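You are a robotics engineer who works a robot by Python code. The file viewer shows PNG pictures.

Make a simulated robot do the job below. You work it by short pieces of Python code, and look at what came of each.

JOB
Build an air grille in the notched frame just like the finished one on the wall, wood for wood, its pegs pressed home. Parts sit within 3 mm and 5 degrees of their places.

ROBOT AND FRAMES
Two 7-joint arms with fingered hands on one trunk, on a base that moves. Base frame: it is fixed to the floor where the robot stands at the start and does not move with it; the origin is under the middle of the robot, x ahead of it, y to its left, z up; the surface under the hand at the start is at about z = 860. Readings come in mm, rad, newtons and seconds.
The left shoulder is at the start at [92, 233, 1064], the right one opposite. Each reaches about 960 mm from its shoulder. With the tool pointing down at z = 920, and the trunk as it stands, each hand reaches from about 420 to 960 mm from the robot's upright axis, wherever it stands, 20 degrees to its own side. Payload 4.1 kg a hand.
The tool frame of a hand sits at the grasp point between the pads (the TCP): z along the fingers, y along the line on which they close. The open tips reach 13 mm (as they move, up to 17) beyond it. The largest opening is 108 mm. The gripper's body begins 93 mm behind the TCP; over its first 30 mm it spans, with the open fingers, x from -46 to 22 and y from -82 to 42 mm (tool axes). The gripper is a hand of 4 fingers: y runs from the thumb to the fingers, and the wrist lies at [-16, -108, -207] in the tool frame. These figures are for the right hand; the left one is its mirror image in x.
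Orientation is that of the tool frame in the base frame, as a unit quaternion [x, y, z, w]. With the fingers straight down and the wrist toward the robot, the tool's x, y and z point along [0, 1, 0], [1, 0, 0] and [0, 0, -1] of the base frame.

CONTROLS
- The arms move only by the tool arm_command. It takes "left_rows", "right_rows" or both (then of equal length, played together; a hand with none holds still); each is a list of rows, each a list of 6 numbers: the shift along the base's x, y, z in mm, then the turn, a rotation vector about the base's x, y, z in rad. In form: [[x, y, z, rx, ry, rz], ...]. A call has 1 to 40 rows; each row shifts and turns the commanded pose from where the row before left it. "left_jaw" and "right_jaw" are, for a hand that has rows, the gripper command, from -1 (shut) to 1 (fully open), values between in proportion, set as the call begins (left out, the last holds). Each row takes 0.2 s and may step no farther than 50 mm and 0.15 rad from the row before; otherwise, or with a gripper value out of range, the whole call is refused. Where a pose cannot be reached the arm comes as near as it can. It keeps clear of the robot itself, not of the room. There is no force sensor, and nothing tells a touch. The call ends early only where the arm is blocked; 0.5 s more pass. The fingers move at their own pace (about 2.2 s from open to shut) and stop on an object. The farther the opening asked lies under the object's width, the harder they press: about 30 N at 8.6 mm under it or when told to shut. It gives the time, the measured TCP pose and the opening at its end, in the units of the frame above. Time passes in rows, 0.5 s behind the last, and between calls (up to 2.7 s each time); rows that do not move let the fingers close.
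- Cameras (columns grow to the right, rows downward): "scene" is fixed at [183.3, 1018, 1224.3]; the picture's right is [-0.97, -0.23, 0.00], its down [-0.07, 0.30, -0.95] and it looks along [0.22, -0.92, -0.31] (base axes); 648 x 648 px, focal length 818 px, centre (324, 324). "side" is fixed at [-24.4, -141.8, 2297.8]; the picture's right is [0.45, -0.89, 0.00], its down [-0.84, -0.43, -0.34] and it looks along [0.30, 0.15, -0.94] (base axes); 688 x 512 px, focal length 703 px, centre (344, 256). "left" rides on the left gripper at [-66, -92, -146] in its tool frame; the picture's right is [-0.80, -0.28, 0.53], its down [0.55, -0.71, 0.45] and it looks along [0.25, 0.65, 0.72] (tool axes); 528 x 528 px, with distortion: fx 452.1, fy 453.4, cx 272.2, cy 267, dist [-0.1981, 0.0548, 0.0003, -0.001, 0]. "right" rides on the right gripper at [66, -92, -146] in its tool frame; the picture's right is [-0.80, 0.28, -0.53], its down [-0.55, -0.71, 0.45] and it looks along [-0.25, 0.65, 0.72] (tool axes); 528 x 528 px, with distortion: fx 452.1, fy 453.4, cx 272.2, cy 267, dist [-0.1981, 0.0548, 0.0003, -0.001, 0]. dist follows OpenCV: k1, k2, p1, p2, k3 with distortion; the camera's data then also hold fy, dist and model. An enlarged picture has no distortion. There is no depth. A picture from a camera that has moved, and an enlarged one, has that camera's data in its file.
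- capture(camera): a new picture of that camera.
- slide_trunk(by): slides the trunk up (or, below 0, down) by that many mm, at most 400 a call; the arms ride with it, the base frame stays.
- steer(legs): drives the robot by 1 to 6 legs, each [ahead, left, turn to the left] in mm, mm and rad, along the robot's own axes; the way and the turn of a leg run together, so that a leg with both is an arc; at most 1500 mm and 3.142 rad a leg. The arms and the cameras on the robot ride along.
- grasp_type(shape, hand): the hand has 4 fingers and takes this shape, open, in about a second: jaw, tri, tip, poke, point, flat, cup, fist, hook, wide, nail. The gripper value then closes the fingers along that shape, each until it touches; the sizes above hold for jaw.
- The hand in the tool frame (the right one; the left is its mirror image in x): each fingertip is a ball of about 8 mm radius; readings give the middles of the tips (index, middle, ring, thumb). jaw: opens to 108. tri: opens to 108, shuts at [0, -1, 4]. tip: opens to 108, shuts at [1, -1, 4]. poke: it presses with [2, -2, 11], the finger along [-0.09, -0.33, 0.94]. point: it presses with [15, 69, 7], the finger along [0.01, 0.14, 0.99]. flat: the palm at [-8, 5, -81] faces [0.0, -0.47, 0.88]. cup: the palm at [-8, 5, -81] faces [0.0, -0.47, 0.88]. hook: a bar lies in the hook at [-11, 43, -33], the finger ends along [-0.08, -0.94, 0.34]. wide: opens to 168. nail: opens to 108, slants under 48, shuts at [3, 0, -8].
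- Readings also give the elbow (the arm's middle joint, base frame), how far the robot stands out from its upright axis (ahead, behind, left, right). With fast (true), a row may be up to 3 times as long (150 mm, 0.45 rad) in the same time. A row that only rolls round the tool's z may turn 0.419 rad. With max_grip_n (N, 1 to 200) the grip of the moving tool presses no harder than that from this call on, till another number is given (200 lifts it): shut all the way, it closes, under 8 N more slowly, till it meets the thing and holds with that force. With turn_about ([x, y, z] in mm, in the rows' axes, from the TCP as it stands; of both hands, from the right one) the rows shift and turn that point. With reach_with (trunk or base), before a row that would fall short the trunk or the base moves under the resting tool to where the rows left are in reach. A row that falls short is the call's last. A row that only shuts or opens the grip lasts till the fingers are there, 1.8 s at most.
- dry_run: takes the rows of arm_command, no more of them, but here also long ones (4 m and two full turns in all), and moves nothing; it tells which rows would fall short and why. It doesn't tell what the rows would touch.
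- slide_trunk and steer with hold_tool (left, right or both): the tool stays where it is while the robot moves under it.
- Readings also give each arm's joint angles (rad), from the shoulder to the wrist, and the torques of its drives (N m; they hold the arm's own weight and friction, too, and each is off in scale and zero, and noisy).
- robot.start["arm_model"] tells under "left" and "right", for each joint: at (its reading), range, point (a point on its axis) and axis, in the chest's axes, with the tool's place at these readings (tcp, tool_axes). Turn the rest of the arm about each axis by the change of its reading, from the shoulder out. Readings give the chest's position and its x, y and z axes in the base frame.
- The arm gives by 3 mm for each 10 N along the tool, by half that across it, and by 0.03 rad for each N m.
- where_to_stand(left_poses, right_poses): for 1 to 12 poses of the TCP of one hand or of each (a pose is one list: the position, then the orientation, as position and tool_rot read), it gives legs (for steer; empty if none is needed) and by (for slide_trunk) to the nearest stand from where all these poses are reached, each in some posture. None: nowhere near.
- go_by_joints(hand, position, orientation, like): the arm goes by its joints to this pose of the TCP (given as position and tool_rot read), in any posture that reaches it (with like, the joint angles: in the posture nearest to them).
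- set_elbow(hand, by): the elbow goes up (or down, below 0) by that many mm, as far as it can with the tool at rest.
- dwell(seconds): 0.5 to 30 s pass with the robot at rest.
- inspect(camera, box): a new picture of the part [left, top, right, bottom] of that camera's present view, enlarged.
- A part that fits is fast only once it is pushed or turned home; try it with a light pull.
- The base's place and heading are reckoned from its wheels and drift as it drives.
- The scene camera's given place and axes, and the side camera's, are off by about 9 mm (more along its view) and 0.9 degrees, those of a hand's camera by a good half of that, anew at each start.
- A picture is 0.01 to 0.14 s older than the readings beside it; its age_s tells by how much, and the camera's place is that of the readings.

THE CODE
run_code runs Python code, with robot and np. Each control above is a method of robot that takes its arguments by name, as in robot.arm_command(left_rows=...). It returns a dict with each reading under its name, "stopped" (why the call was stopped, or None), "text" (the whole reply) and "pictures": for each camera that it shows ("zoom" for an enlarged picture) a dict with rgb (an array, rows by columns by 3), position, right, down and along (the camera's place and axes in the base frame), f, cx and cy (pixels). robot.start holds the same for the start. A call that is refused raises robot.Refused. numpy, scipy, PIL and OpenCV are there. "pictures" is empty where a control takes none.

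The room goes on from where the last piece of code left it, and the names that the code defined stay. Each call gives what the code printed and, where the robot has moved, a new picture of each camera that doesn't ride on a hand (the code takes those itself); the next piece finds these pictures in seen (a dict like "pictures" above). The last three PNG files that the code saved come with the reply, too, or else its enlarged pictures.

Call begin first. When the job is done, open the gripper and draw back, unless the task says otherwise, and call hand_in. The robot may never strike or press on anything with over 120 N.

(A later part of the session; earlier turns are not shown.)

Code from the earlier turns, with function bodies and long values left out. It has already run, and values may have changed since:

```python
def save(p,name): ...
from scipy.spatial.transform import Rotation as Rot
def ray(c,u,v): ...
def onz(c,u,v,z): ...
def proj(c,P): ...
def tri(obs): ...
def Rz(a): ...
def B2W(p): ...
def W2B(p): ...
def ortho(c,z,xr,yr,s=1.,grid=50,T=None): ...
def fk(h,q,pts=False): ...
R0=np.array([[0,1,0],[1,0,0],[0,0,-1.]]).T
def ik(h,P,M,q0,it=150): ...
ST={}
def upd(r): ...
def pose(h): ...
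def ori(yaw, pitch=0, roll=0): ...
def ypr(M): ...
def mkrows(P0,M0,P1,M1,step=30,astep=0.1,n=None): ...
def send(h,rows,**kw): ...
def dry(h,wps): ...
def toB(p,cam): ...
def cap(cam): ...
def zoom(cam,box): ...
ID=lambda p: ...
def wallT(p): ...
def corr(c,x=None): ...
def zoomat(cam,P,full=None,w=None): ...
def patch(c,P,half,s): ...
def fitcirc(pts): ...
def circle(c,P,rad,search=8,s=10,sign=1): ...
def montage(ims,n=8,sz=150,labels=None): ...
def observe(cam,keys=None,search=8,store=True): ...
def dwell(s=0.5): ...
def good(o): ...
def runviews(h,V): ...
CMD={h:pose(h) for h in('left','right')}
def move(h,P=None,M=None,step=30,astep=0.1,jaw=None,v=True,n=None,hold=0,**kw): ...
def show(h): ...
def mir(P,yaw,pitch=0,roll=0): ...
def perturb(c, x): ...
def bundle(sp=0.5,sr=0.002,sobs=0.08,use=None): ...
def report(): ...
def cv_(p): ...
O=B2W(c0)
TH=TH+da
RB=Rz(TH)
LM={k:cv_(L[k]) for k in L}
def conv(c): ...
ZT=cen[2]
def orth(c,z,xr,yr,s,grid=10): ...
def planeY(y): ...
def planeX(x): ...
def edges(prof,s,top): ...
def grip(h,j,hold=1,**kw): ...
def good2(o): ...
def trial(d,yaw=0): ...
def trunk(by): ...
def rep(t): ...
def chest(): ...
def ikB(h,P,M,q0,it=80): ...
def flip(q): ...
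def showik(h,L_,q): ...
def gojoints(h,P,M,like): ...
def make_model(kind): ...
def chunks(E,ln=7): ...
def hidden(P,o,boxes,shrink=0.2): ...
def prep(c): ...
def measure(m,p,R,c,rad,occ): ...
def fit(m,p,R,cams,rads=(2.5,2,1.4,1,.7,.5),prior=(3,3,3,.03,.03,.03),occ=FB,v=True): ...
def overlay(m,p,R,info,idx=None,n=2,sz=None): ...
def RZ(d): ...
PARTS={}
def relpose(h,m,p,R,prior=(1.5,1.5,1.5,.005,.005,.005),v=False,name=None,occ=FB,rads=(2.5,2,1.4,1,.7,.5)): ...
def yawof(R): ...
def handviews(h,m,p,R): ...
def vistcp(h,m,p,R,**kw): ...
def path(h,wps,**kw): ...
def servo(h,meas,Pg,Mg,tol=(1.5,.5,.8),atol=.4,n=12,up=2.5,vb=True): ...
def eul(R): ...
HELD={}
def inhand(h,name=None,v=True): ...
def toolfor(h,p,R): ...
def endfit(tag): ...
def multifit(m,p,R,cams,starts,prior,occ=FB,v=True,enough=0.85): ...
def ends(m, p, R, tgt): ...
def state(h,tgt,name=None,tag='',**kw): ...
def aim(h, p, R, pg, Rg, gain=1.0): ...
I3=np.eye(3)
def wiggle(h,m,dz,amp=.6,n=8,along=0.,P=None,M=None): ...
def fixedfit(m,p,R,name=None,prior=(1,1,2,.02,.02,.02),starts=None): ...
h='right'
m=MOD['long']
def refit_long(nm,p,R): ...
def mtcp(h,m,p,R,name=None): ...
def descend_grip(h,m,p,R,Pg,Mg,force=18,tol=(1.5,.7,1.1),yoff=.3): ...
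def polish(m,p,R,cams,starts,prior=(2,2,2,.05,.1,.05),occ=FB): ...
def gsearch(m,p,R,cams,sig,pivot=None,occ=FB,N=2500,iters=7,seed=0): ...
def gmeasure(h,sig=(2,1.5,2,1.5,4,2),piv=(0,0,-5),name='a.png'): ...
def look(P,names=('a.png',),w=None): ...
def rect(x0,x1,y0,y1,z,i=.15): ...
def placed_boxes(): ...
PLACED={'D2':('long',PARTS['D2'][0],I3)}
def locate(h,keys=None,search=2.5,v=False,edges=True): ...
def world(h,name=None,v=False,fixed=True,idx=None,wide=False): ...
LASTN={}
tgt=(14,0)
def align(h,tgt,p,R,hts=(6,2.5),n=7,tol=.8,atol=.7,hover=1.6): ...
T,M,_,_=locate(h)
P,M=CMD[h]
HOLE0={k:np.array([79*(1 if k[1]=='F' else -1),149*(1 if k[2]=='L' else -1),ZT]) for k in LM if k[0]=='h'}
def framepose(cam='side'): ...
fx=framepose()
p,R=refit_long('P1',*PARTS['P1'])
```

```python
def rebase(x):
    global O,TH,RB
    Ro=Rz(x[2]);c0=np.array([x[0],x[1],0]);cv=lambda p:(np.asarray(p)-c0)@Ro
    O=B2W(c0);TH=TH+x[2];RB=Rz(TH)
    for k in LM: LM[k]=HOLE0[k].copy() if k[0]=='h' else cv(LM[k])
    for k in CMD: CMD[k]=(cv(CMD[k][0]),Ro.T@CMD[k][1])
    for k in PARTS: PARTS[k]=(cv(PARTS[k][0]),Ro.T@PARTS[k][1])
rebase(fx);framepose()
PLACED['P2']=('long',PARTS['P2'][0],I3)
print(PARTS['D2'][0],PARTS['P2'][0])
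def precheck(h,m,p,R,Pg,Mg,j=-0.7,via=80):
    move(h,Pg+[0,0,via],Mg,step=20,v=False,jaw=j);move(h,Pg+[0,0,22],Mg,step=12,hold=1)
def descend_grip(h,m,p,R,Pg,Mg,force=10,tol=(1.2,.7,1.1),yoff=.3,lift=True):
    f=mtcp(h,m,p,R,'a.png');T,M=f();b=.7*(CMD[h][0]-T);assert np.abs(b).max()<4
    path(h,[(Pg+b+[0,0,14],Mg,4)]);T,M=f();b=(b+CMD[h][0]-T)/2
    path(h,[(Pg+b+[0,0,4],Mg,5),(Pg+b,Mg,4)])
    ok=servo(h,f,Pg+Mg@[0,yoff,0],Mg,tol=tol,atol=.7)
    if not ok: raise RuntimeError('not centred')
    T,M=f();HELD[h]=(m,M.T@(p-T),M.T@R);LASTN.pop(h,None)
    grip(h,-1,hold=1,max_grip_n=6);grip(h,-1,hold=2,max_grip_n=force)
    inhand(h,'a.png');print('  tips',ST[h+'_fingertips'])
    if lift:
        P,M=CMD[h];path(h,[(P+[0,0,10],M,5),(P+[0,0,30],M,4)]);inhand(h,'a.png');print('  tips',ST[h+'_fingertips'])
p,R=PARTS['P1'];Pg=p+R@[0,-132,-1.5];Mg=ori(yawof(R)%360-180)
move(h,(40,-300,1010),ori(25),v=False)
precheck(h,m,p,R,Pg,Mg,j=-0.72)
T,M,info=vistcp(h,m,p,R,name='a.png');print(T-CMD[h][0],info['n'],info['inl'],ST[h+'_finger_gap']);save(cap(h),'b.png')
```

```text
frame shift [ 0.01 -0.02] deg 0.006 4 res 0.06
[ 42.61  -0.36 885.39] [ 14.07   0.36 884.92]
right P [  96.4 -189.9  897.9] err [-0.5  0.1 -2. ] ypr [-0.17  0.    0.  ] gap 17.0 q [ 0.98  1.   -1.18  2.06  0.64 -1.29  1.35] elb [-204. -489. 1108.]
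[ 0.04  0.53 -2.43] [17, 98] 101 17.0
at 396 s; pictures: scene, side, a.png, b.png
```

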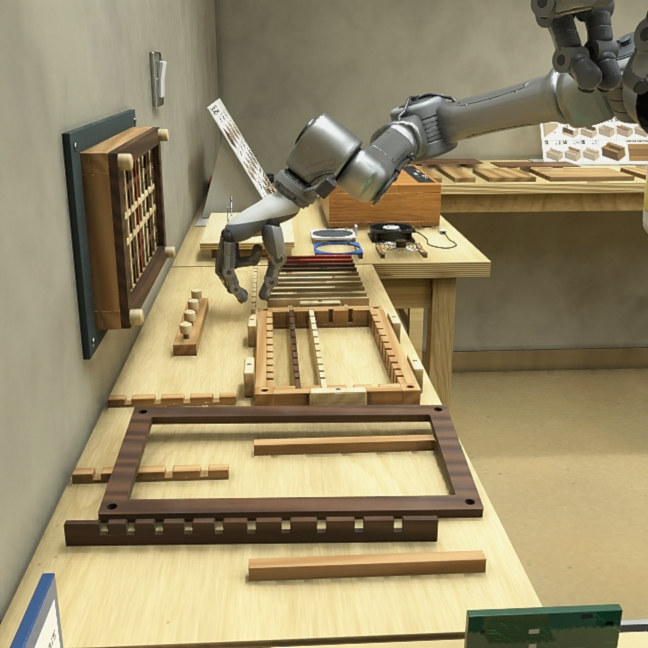

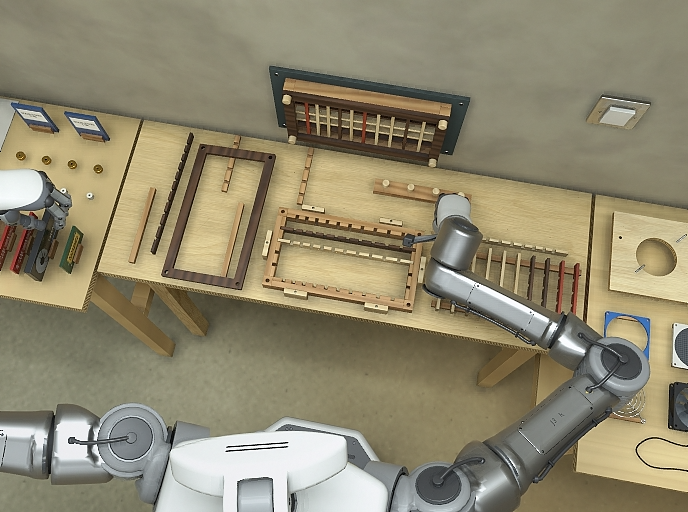

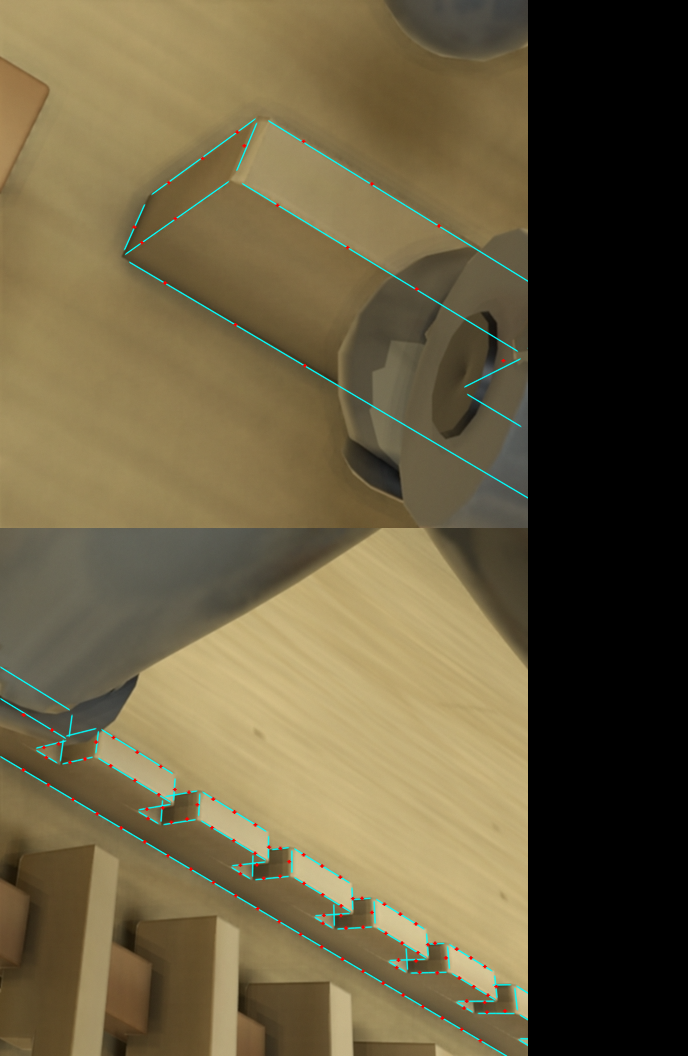

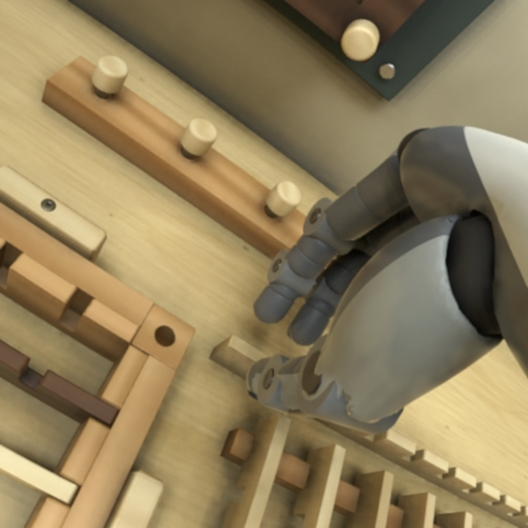

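```python
descend_grip(h,m,p,R,Pg,Mg,force=10,lift=False)
P,M=CMD[h];path(h,[(P+[22,0,0.3],M,11)]);inhand(h,'a.png')
print(grip(h,-0.72,hold=4));HELD.pop(h)
P,M=CMD[h];path(h,[(P+[0,0,18],M,6),(P+[0,0,60],M,3)])
move(h,(0,-480,1030),ori(30),v=False)
p,R=PARTS['P1'];p=p+[22,0,0];cams=[zoomat('side',p+R@[0,t,-8],w=115) for t in(75,-75)]
p,R,info=gsearch(m,p,R,cams,(4,2,.01,.01,.3,2),N=1200);print(p,eul(R),info['n'],info['inl']);save(overlay(m,p,R,info),'b.png')
```

```text
servo err [-3.03  0.23 -0.98] deg [-0.02 -0.01 -0.15]
  servo err [-0.73 -2.32  1.08] deg [-0.02  0.18 -0.29]
  servo err [ 0.66  0.84 -2.41] deg [-0.08  0.02 -0.24]
  servo err [1.68 1.67 0.8 ] deg [-0.19  0.06 -0.09]
  servo err [ 0.13 -0.85  1.14] deg [-0.04  0.01 -0.22]
  servo err [ 0.59 -0.36  0.94] deg [-0.2   0.05 -0.21]
  in hand [-132.03    1.4    -2.7 ] [  -0.2    -3.07 -179.12] [11, 78] 76 med 0.05 gap 2.4
  tips [[9.6, 7.5, 3.9], [-8.6, 8.5, 3.8], [-27.3, -5.1, -71.1], [1.5, -10.4, 2.4]]
  in hand [-130.58   -1.37   -1.19] [  -0.5    -4.46 -179.78] [13, 78] 78 med 0.05 gap 3.6
16.3
[ 115.78 -322.48  880.01] [  0.01   0.1  179.7 ] [147, 144] 269
at 420 s; pictures: scene, side, a.png, b.png
```

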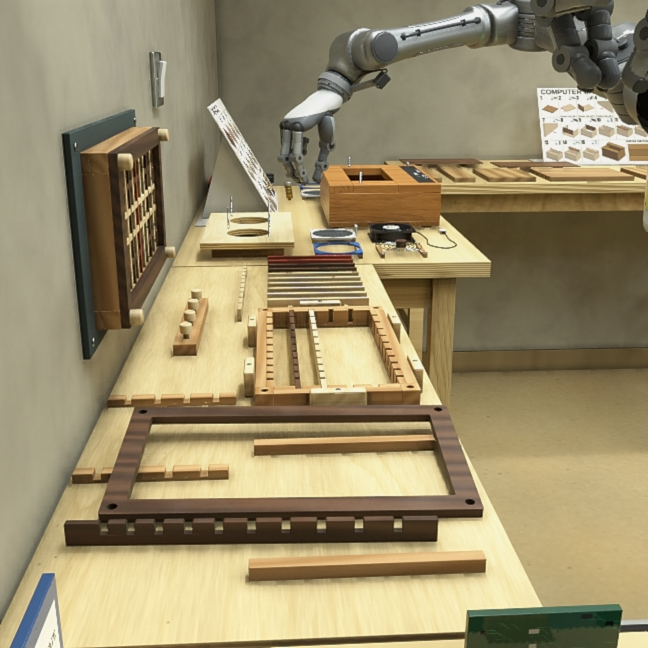

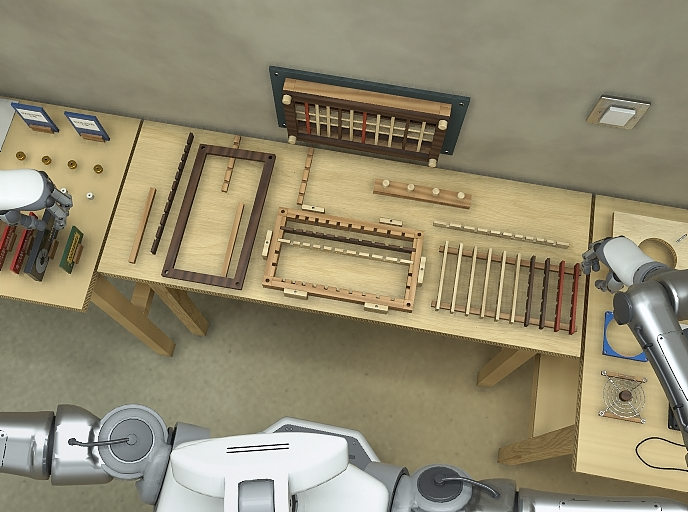

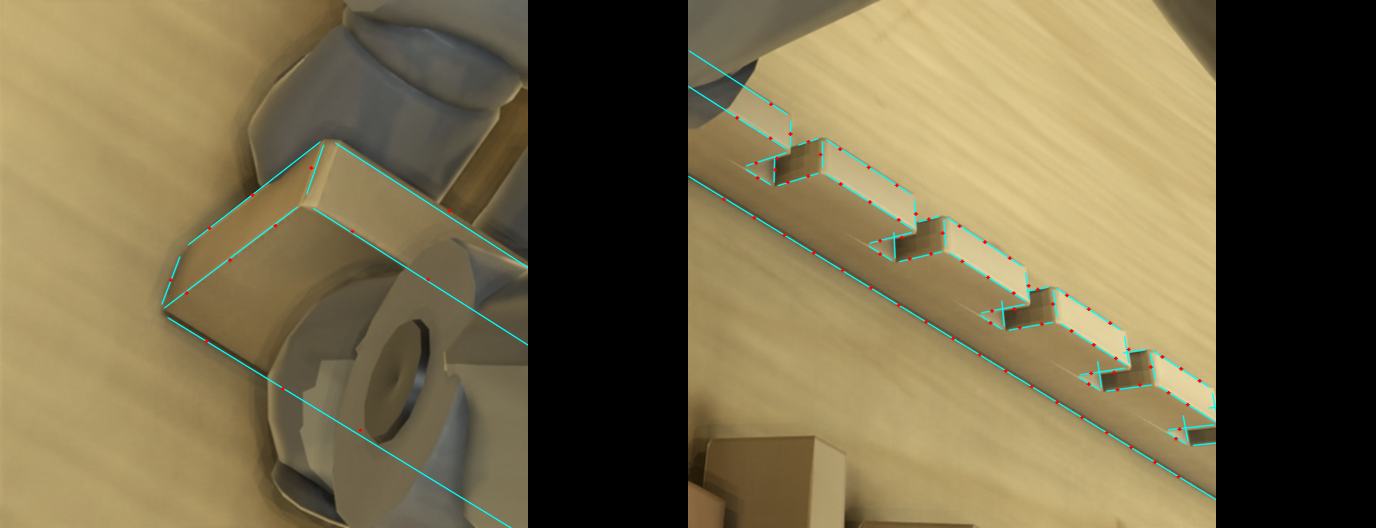

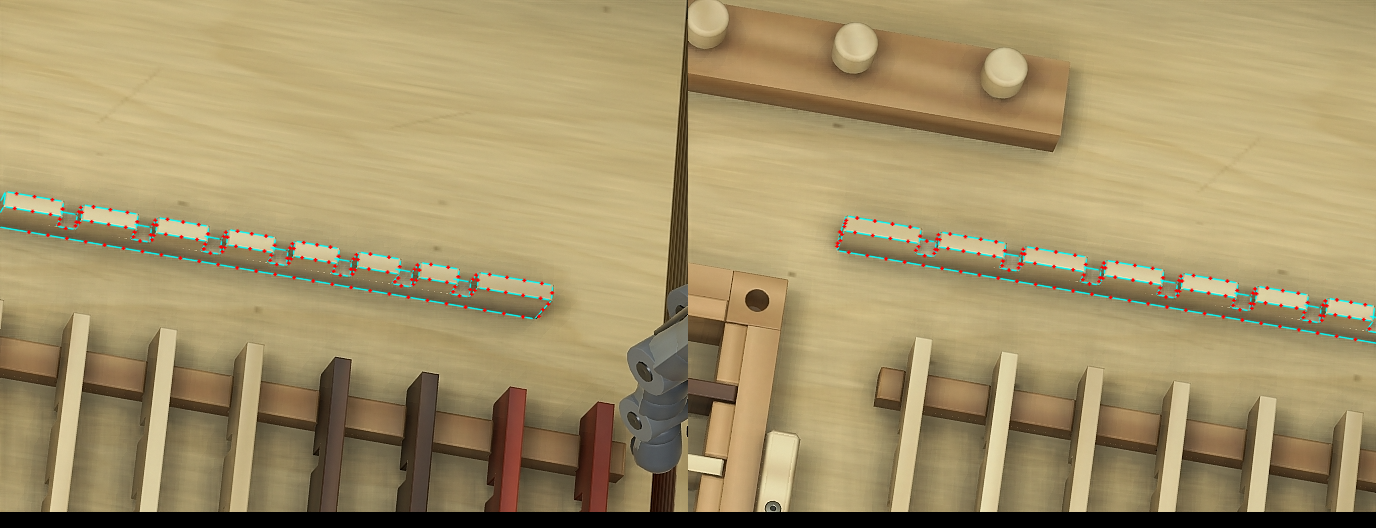

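```python
p,R=refit_long('P1',(116,-322.5,879.4),RZ(179.7))
Pg=p+R@[0,-13,-1.5];Mg=ori(yawof(R)%360-180)
precheck(h,m,p,R,Pg,Mg,j=-0.72)
descend_grip(h,m,p,R,Pg,Mg,force=10,tol=(.8,.8,1.1))
```

```text
fit p [ 116.04 -322.58  879.4 ] deg [  0.01   0.06 179.7 ] n [149, 144] inl 265 med 0.04 sd [0.03 0.03 0.02] [0.03 0.11 0.02]
right P [ 112.8 -312.9  898.3] err [-3.3 -3.3 -1.6] ypr [-0.58  0.07 -0.09] gap 16.5 q [ 0.9   1.21 -1.12  1.97  0.74 -1.05  1.16] elb [-261. -543. 1142.]
  servo err [-0.89  0.02  0.52] deg [ 0.19 -0.19 -0.08]
  servo err [ 0.04  0.7  -1.7 ] deg [ 0.27 -0.12 -0.17]
  servo err [-0.98 -0.46 -0.02] deg [ 0.13  0.37 -0.17]
  servo err [2.01 1.27 0.87] deg [ 0.06  0.27 -0.17]
  servo err [ 0.75 -1.58 -0.84] deg [ 0.04  0.32 -0.15]
  servo err [ 0.71  0.34 -0.62] deg [ 0.05  0.25 -0.2 ]
  in hand [-13.72  -1.78  -1.31] [   0.19   -6.05 -179.35] [86, 66] 131 med 0.07 gap 1.8
  tips [[10.5, 5.7, 5.2], [-9.5, 7.8, 5.0], [-26.6, -4.9, -71.4], [0.6, -11.1, 2.6]]
  in hand [-14.51  -2.77  -2.09] [   0.13   -4.2  -179.89] [88, 68] 136 med 0.07 gap 2.6
  tips [[9.2, 6.2, 3.6], [-9.5, 7.8, 5.0], [-26.6, -4.9, -71.4], [0.6, -11.1, 2.6]]
at 440 s; pictures: scene, side, a.png
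```

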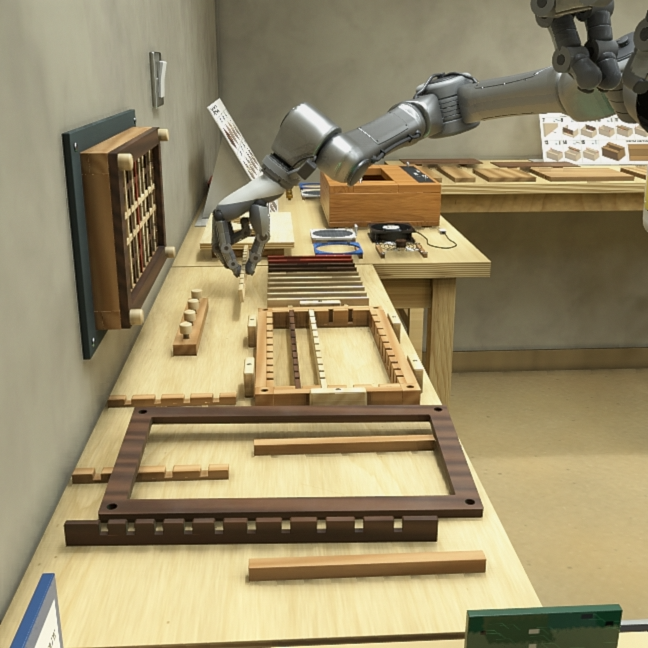

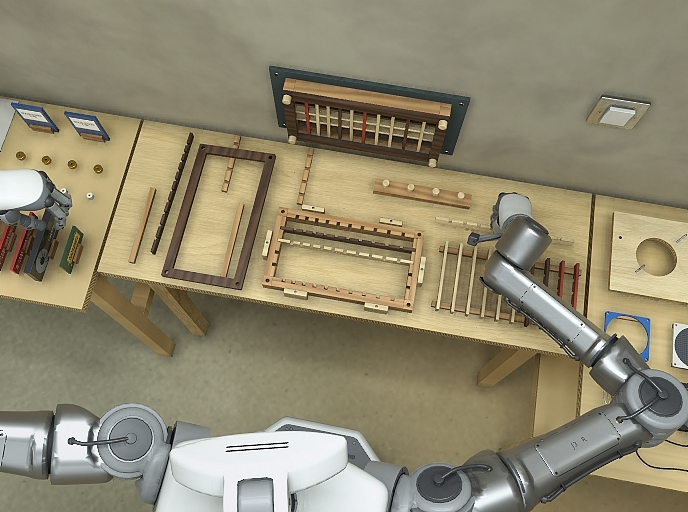

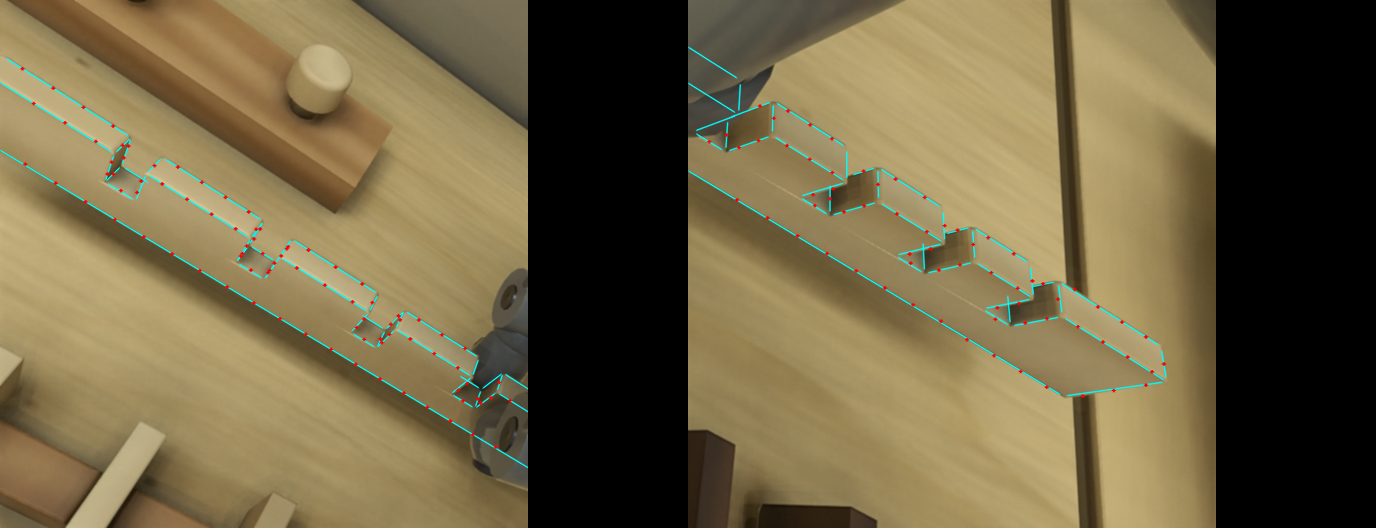

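```python
wp=[toolfor(h,(110,-320,945),RZ(180)),toolfor(h,(10,-180,945),RZ(200)),toolfor(h,(-30,-50,945),RZ(270)),toolfor(h,(-40,-20,945),RZ(315)),toolfor(h,(-30,0,945),RZ(360)),toolfor(h,(-14,0,925),I3)]
t=dry(h,wp);print(t)
if t.startswith('every'):
    for P,M in wp: move(h,P,M,step=15,astep=.06,v=False)
    show(h);tgt=(-14,0);p,R,e=state(h,tgt,'a.png',v=True);print(HELD[h][1],eul(R0@HELD[h][2]),ST[h+'_fingertips'])
```

```text
every row is in reach
right fingertips at the last pose, as now bent (base frame): [[394.0, 46.0, 922.0], [388.0, 63.0, 922.0], [400.0, 86.0, 996.0], [408.0, 59.0, 921.0]]
right P [-17.7 -17.3 923.3] err [-0.8 -2.8  0.2] ypr [179.62   0.51  -4.34] gap 0.2 q [ 1.4   0.49 -1.23  1.48  2.15 -1.8  -1.83] elb [ -88. -283. 1165.]
  loc ['hNL', 'hNR', 'sNR'] [ 0.78  0.25 -0.39] [ 0.1  -0.01 -0.  ] edges (110, np.float64(0.4))
fit p [-13.46  -4.14 925.44] deg [-0.1   2.31 -0.09] n [19, 35, 26, 20, 66] inl 84 med 0.25 sd [0.05 0.1  0.08] [0.05 0.36 0.03]
  wide [-14.93  -3.87 924.71] [-0.92 -1.9  -7.25] [62, 27, 64, 14, 53] 107
 across [ 18.19 -18.82] along -4.27 height [16.98 21.65] deg [-0.92 -1.9  -7.25] inl 107/220 med 0.27 lm 3 cmd [-16.9 -14.5 923.1]
[-13.21  -1.77  -2.04] [  0.01  -6.15 173.08] [[8.6, 3.3, 4.1], [-8.6, 7.0, 3.9], [-26.6, -4.9, -71.4], [1.0, -10.4, 2.9]]
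at 456 s; pictures: scene, side, a.png
```

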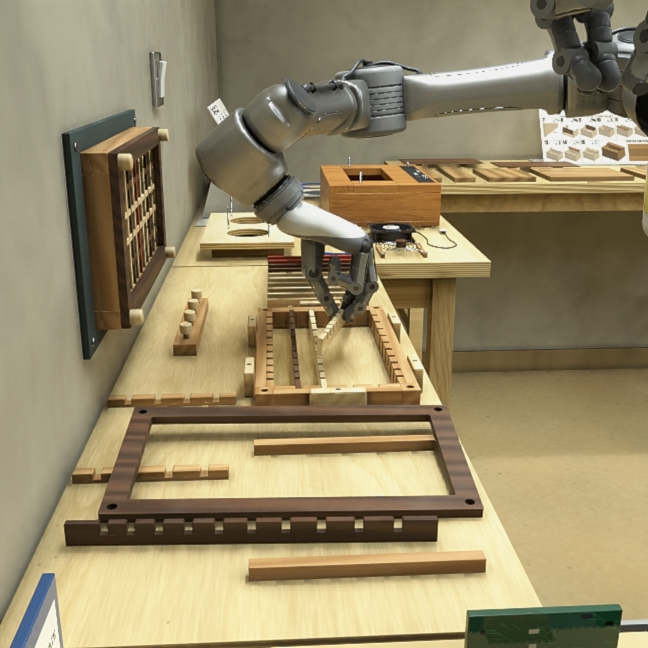

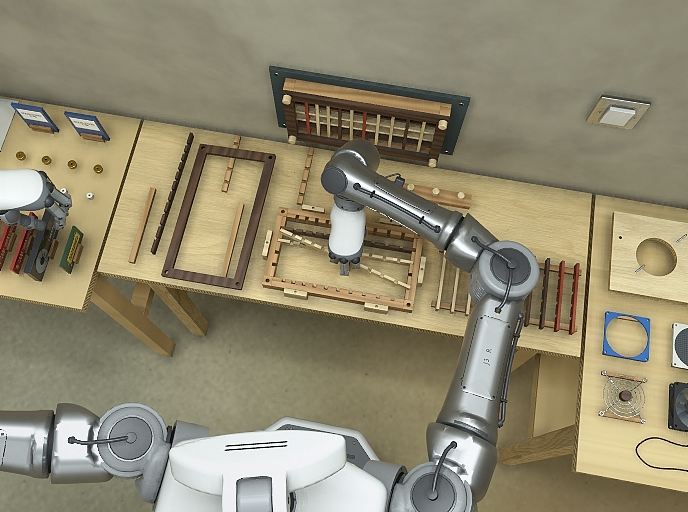

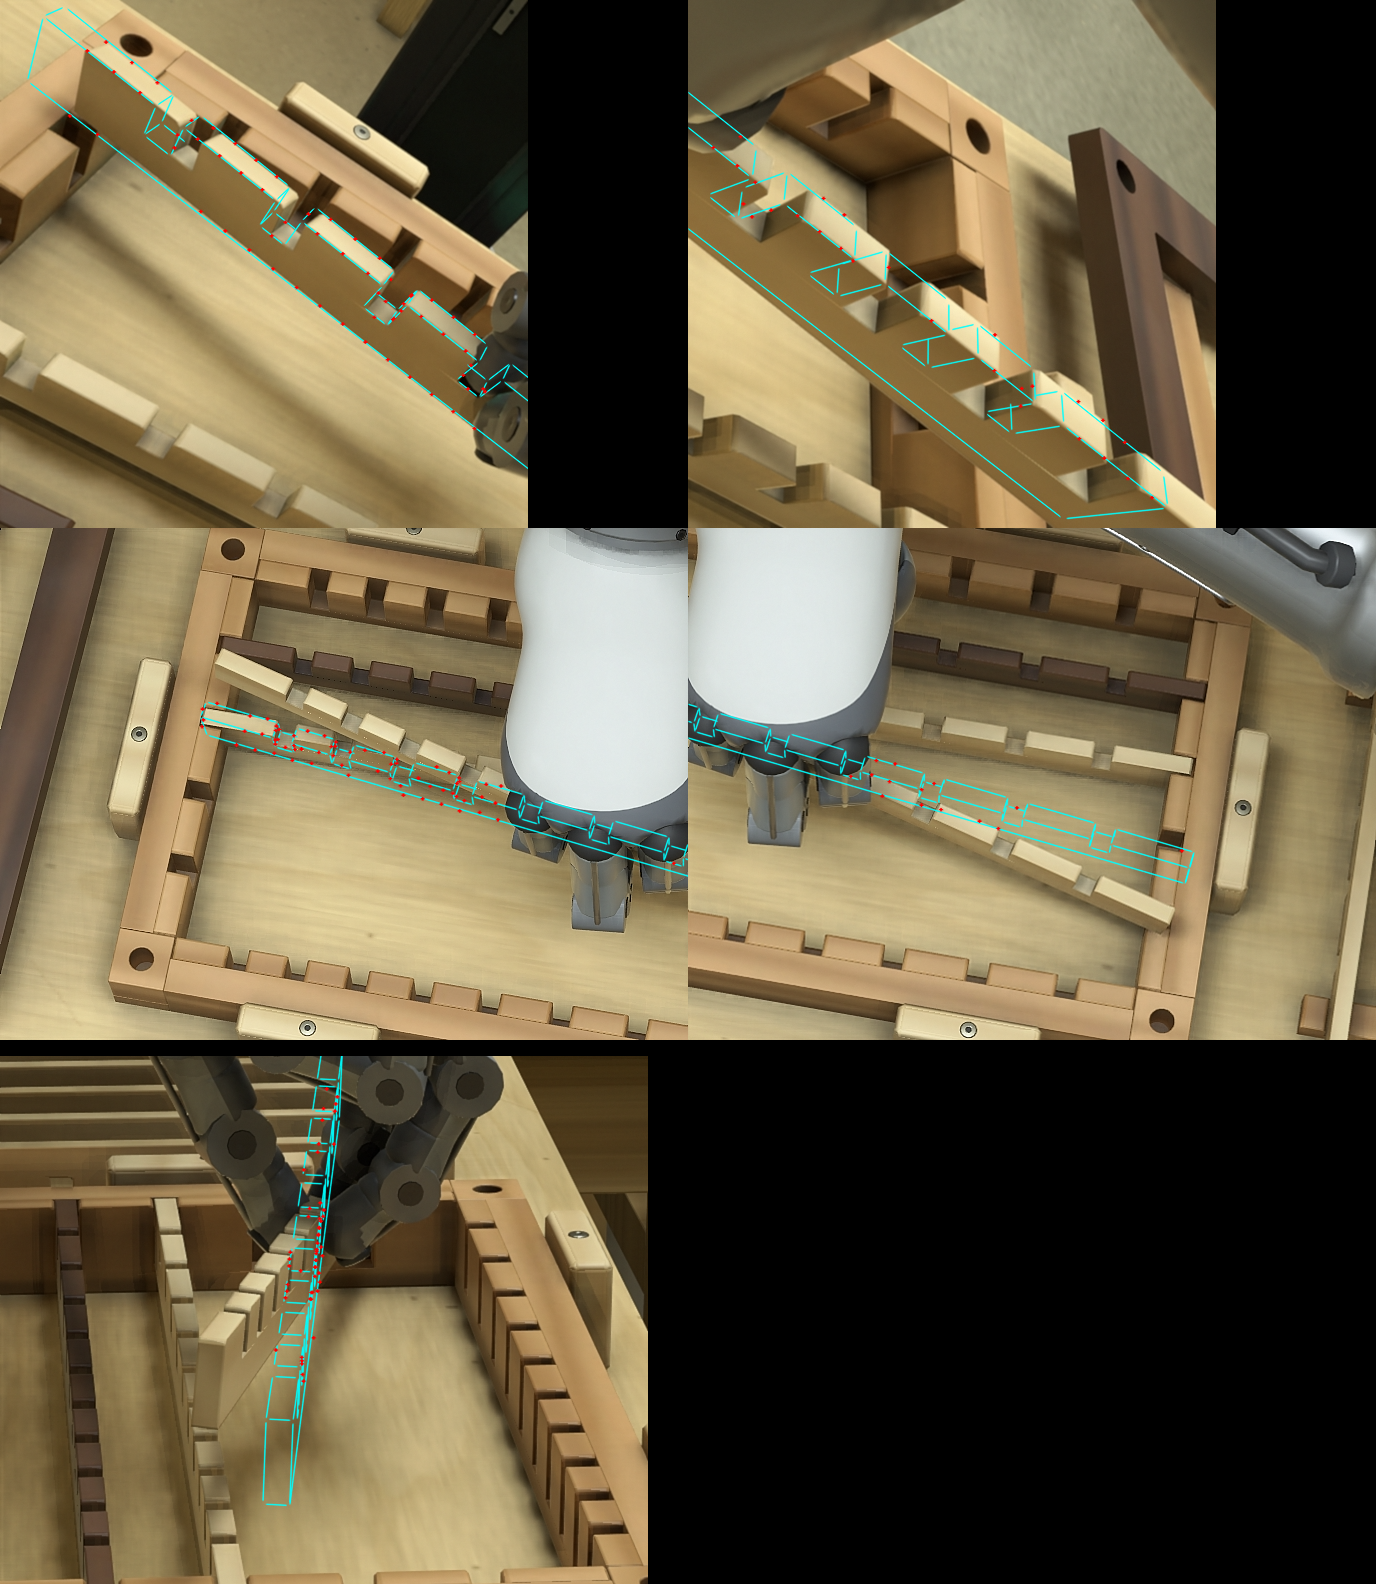

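```python
T,M,x,nl=locate(h);R=Rot.from_euler('xyz',[3,-2,-14],degrees=True).as_matrix();p=np.array([-13,-4,926.])
cams=[zoomat('side',p+R@[0,t,-8]) for t in(90,-90)]+[zoomat('scene',p+R@[0,60,-8],w=130)]
hc=handviews(h,m,p,R)
for c in hc: c['dx']=x
p,R,info=gsearch(m,p,R,cams+hc,(2,2,2,2,3,2),pivot=(0,-13,-5),N=2000,occ=placed_boxes());print(p,eul(R),info['n'],info['inl'],info['med'])
HELD[h]=(m,M.T@(p-T),M.T@R);print(HELD[h][1],eul(R0@HELD[h][2]));LASTN.pop(h,None)
for tp in ST[h+'_fingertips']: print('tip in slat axes',R.T@(T+M@np.array(tp)-p))
save(overlay(m,p,R,info),'a.png')
```

```text
[-15.26  -3.93 924.26] [  6.03  -3.82 -13.64] [64, 60, 48, 84, 70] 245 0.10176556941214543
[-13.15  -1.47  -1.57] [  7.44  -7.94 166.62]
tip in slat axes [ -0.39 -22.81  -2.74]
tip in slat axes [-7.88 -6.9  -3.56]
tip in slat axes [ 9.87 22.71 66.75]
tip in slat axes [ 11.23 -12.38  -4.51]
at 456 s; pictures: a.png
```

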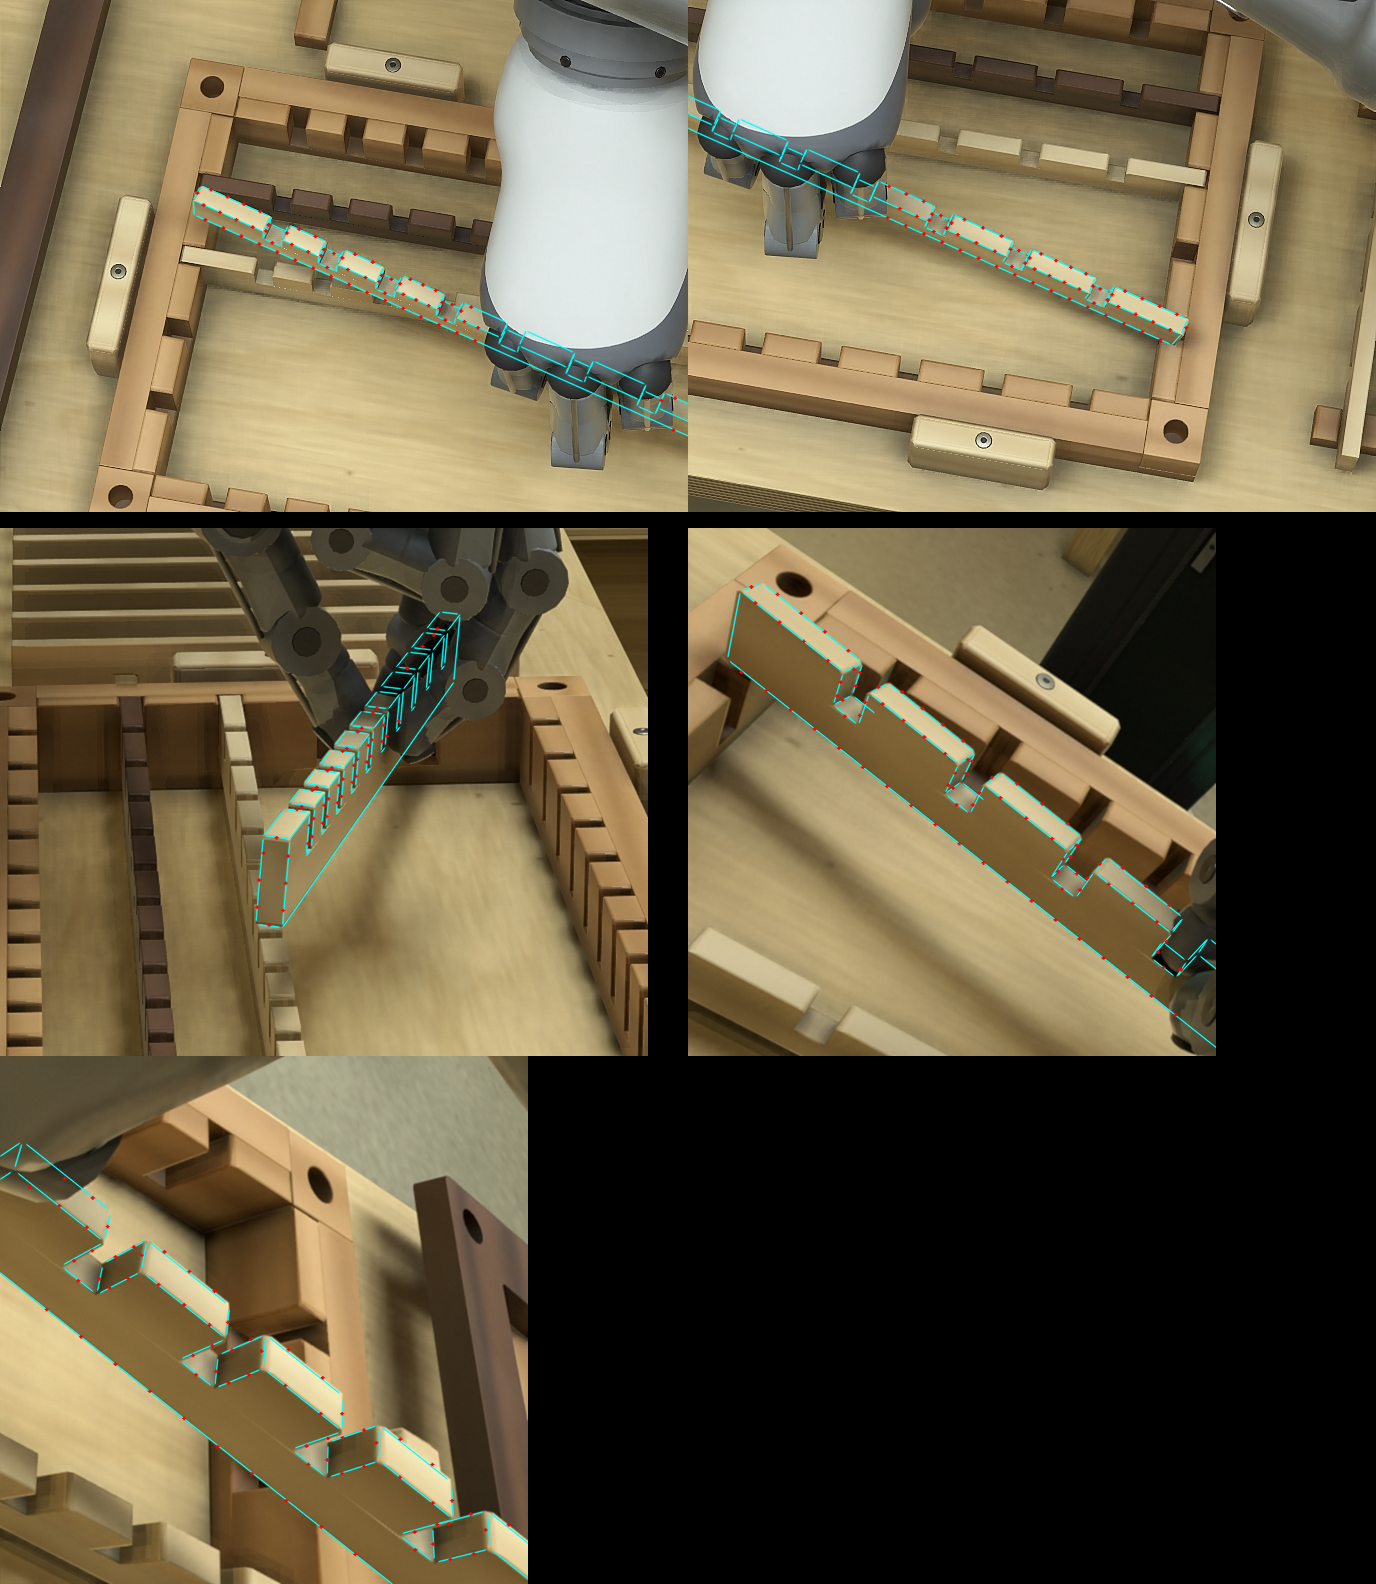

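```python
P,M=aim(h,p,R,(-14,0,ZT+20+16),I3);t=dry(h,[(P,M),(P-[0,0,36],M)]);print(t,ypr(M))
if t.startswith('every'):
    path(h,[(P,M,8)]);show(h);p,R,e=state(h,tgt,'a.png',wide=True);print(HELD[h][1],eul(R0@HELD[h][2]),ST[h+'_fingertips'])
    P,M=aim(h,p,R,(-14,0,ZT+20+7),I3);path(h,[(P,M,6)]);p,R,e=state(h,tgt,'a.png');print(HELD[h][1],eul(R0@HELD[h][2]),ST[h+'_fingertips'])
```

```text
every row is in reach
right fingertips at the last pose, as now bent (base frame): [[400.0, 49.0, 882.0], [389.0, 63.0, 881.0], [397.0, 96.0, 952.0], [408.0, 63.0, 881.0]] [-166.44    5.1    -9.33]
right P [-16.6 -13.9 921.6] err [-3.3 -3.2  0.2] ypr [-167.04    5.08   -9.27] gap 0.1 q [ 1.55  0.36 -1.47  1.3   2.26 -1.89 -2.08] elb [ -80. -222. 1205.]
 across [-0.55 -1.48] along -1.34 height [16.04 16.63] deg [-0.12  0.04 -0.18] inl 354/467 med 0.12 lm 4 cmd [-13.2 -10.7 921.4]
[-11.    -2.92  -2.42] [  6.86  -7.81 166.78] [[8.6, 3.3, 4.1], [-8.6, 7.0, 3.9], [-26.6, -4.9, -71.4], [1.7, -8.6, 3.0]]
 across [0.9  1.91] along 0.09 height [8.15 7.35] deg [ 0.16 -0.24  0.2 ] inl 343/469 med 0.13 lm 3 cmd [-12.2  -9.4 912. ]
[-12.08  -2.66  -2.92] [  7.37  -8.1  166.42] [[8.6, 3.3, 4.1], [-8.6, 7.0, 3.9], [-26.6, -4.9, -71.4], [0.9, -9.8, 3.2]]
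at 460 s; pictures: scene, side, a.png
```

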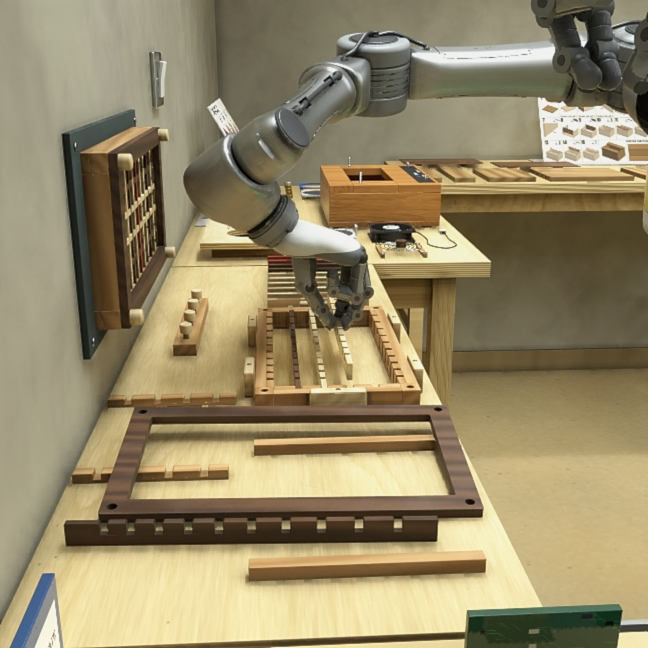

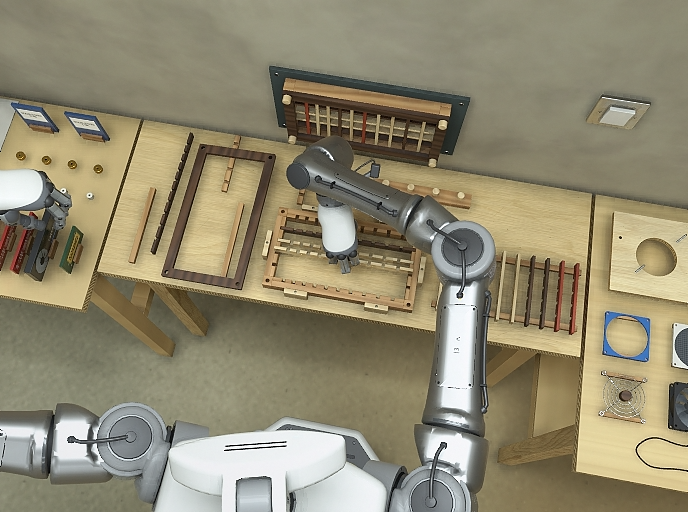

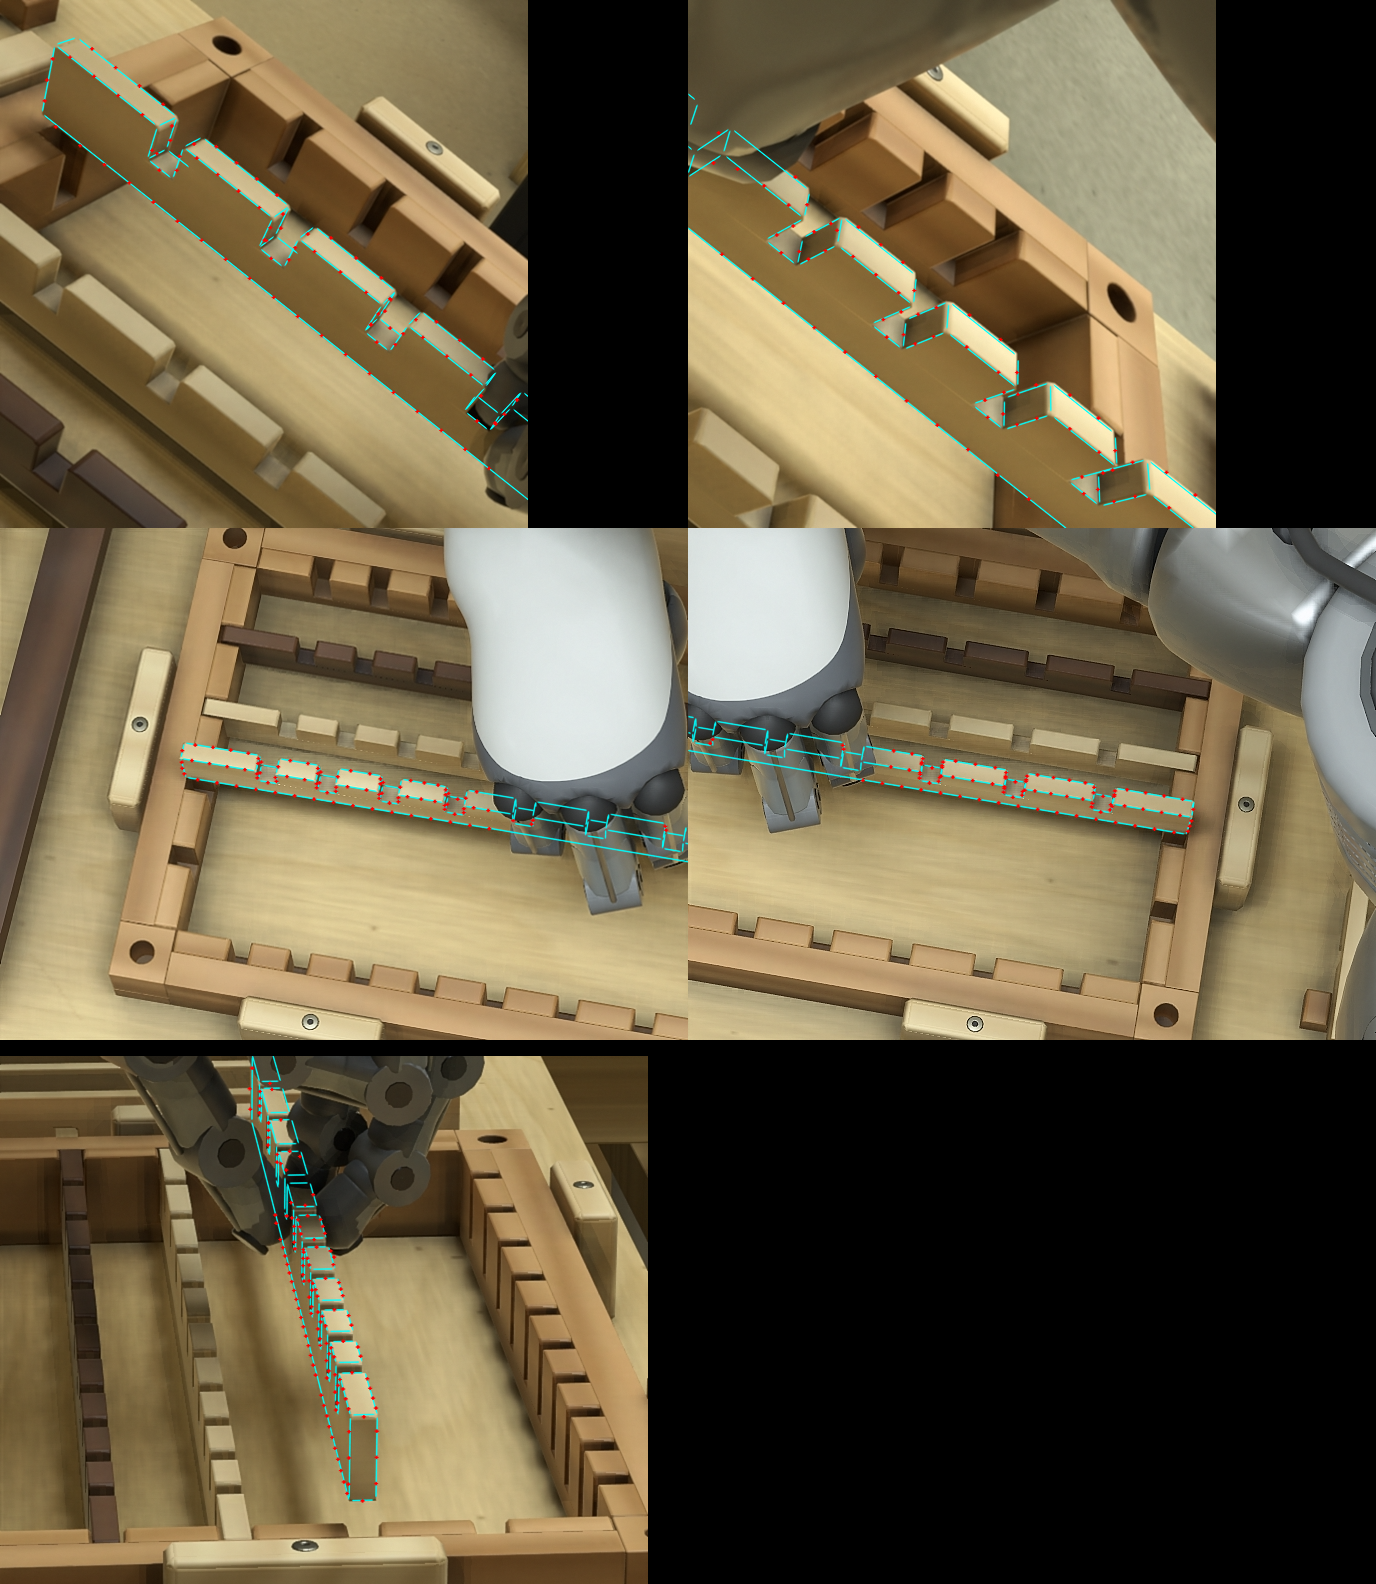

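```python
def enter(h,tgt,p,R,e,tries=3):
    m=HELD[h][0]
    for k in range(tries):
        P,M=aim(h,p,R,(*tgt,p[2]),I3,.4)
        wiggle(h,m,-(e[:,2].mean()+2.8),P=P,M=M);p,R,e=state(h,tgt,'a.png',tag='enter')
        if e[:,2].max()<-1.0: return p,R,e,True
        wiggle(h,m,-1,amp=1.,along=.8,n=12);p,R,e=state(h,tgt,'a.png',tag='enter+')
        if e[:,2].max()<-1.0: return p,R,e,True
        return p,R,e,False
def align(h,tgt,p,R,hts=(6,2.5),n=7,tol=.8,atol=.7,hover=1.6):
    for z in hts:
        P,M=aim(h,p,R,(*tgt,ZT+20+z),I3,1. if z>5 else .8);path(h,[(P,M,max(4,int(np.linalg.norm(P-CMD[h][0])/2)))]);p,R,e=state(h,tgt)
    for i in range(n+1):
        if np.abs(e[:,0]).max()<tol and abs(e[:,1].mean())<atol and e[:,2].max()<4.5 and abs(e[0,2]-e[1,2])<3: return p,R,e,True
        if i==n: break
        P,M=aim(h,p,R,(*tgt,ZT+20+hover),I3,.5);path(h,[(P,M,3)]);p,R,e=state(h,tgt)
    return p,R,e,False
p,R,e,ok=align(h,tgt,p,R,hts=(3,));print(ok)
if ok: p,R,e,ok=enter(h,tgt,p,R,e);print(ok)
```

```text
across [-1.17  1.13] along 0.68 height [4.7  2.97] deg [0.34 0.42 0.45] inl 351/470 med 0.12 lm 3 cmd [-13.3  -9.5 908.2]
 across [-0.31 -0.96] along 0.85 height [2.85 1.11] deg [ 0.34  0.38 -0.12] inl 350/468 med 0.13 lm 3 cmd [-13.4  -9.8 907.1]
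 across [-0.07 -0.79] along -0.90 height [2.2  0.31] deg [ 0.37  0.05 -0.14] inl 350/473 med 0.15 lm 3 cmd [-13.1 -10.1 907. ]
 across [ 0.7  -0.44] along 0.10 height [2.77 1.74] deg [ 0.2  -0.34 -0.22] inl 364/478 med 0.13 lm 3 cmd [-12.9  -9.6 907.2]
True
enter across [ 1.04 -0.45] along 0.81 height [-0.09 -4.38] deg [ 0.84 -0.13 -0.29] inl 373/459 med 0.11 lm 2 cmd [-12.9  -9.6 902.2]
enter+ across [-0.25 -0.41] along 0.88 height [-6.64 -2.93] deg [-0.73 -0.64 -0.02] inl 351/464 med 0.15 lm 2 cmd [-12.9  -9.6 901.2]
True
at 470 s; pictures: scene, side, a.png
```

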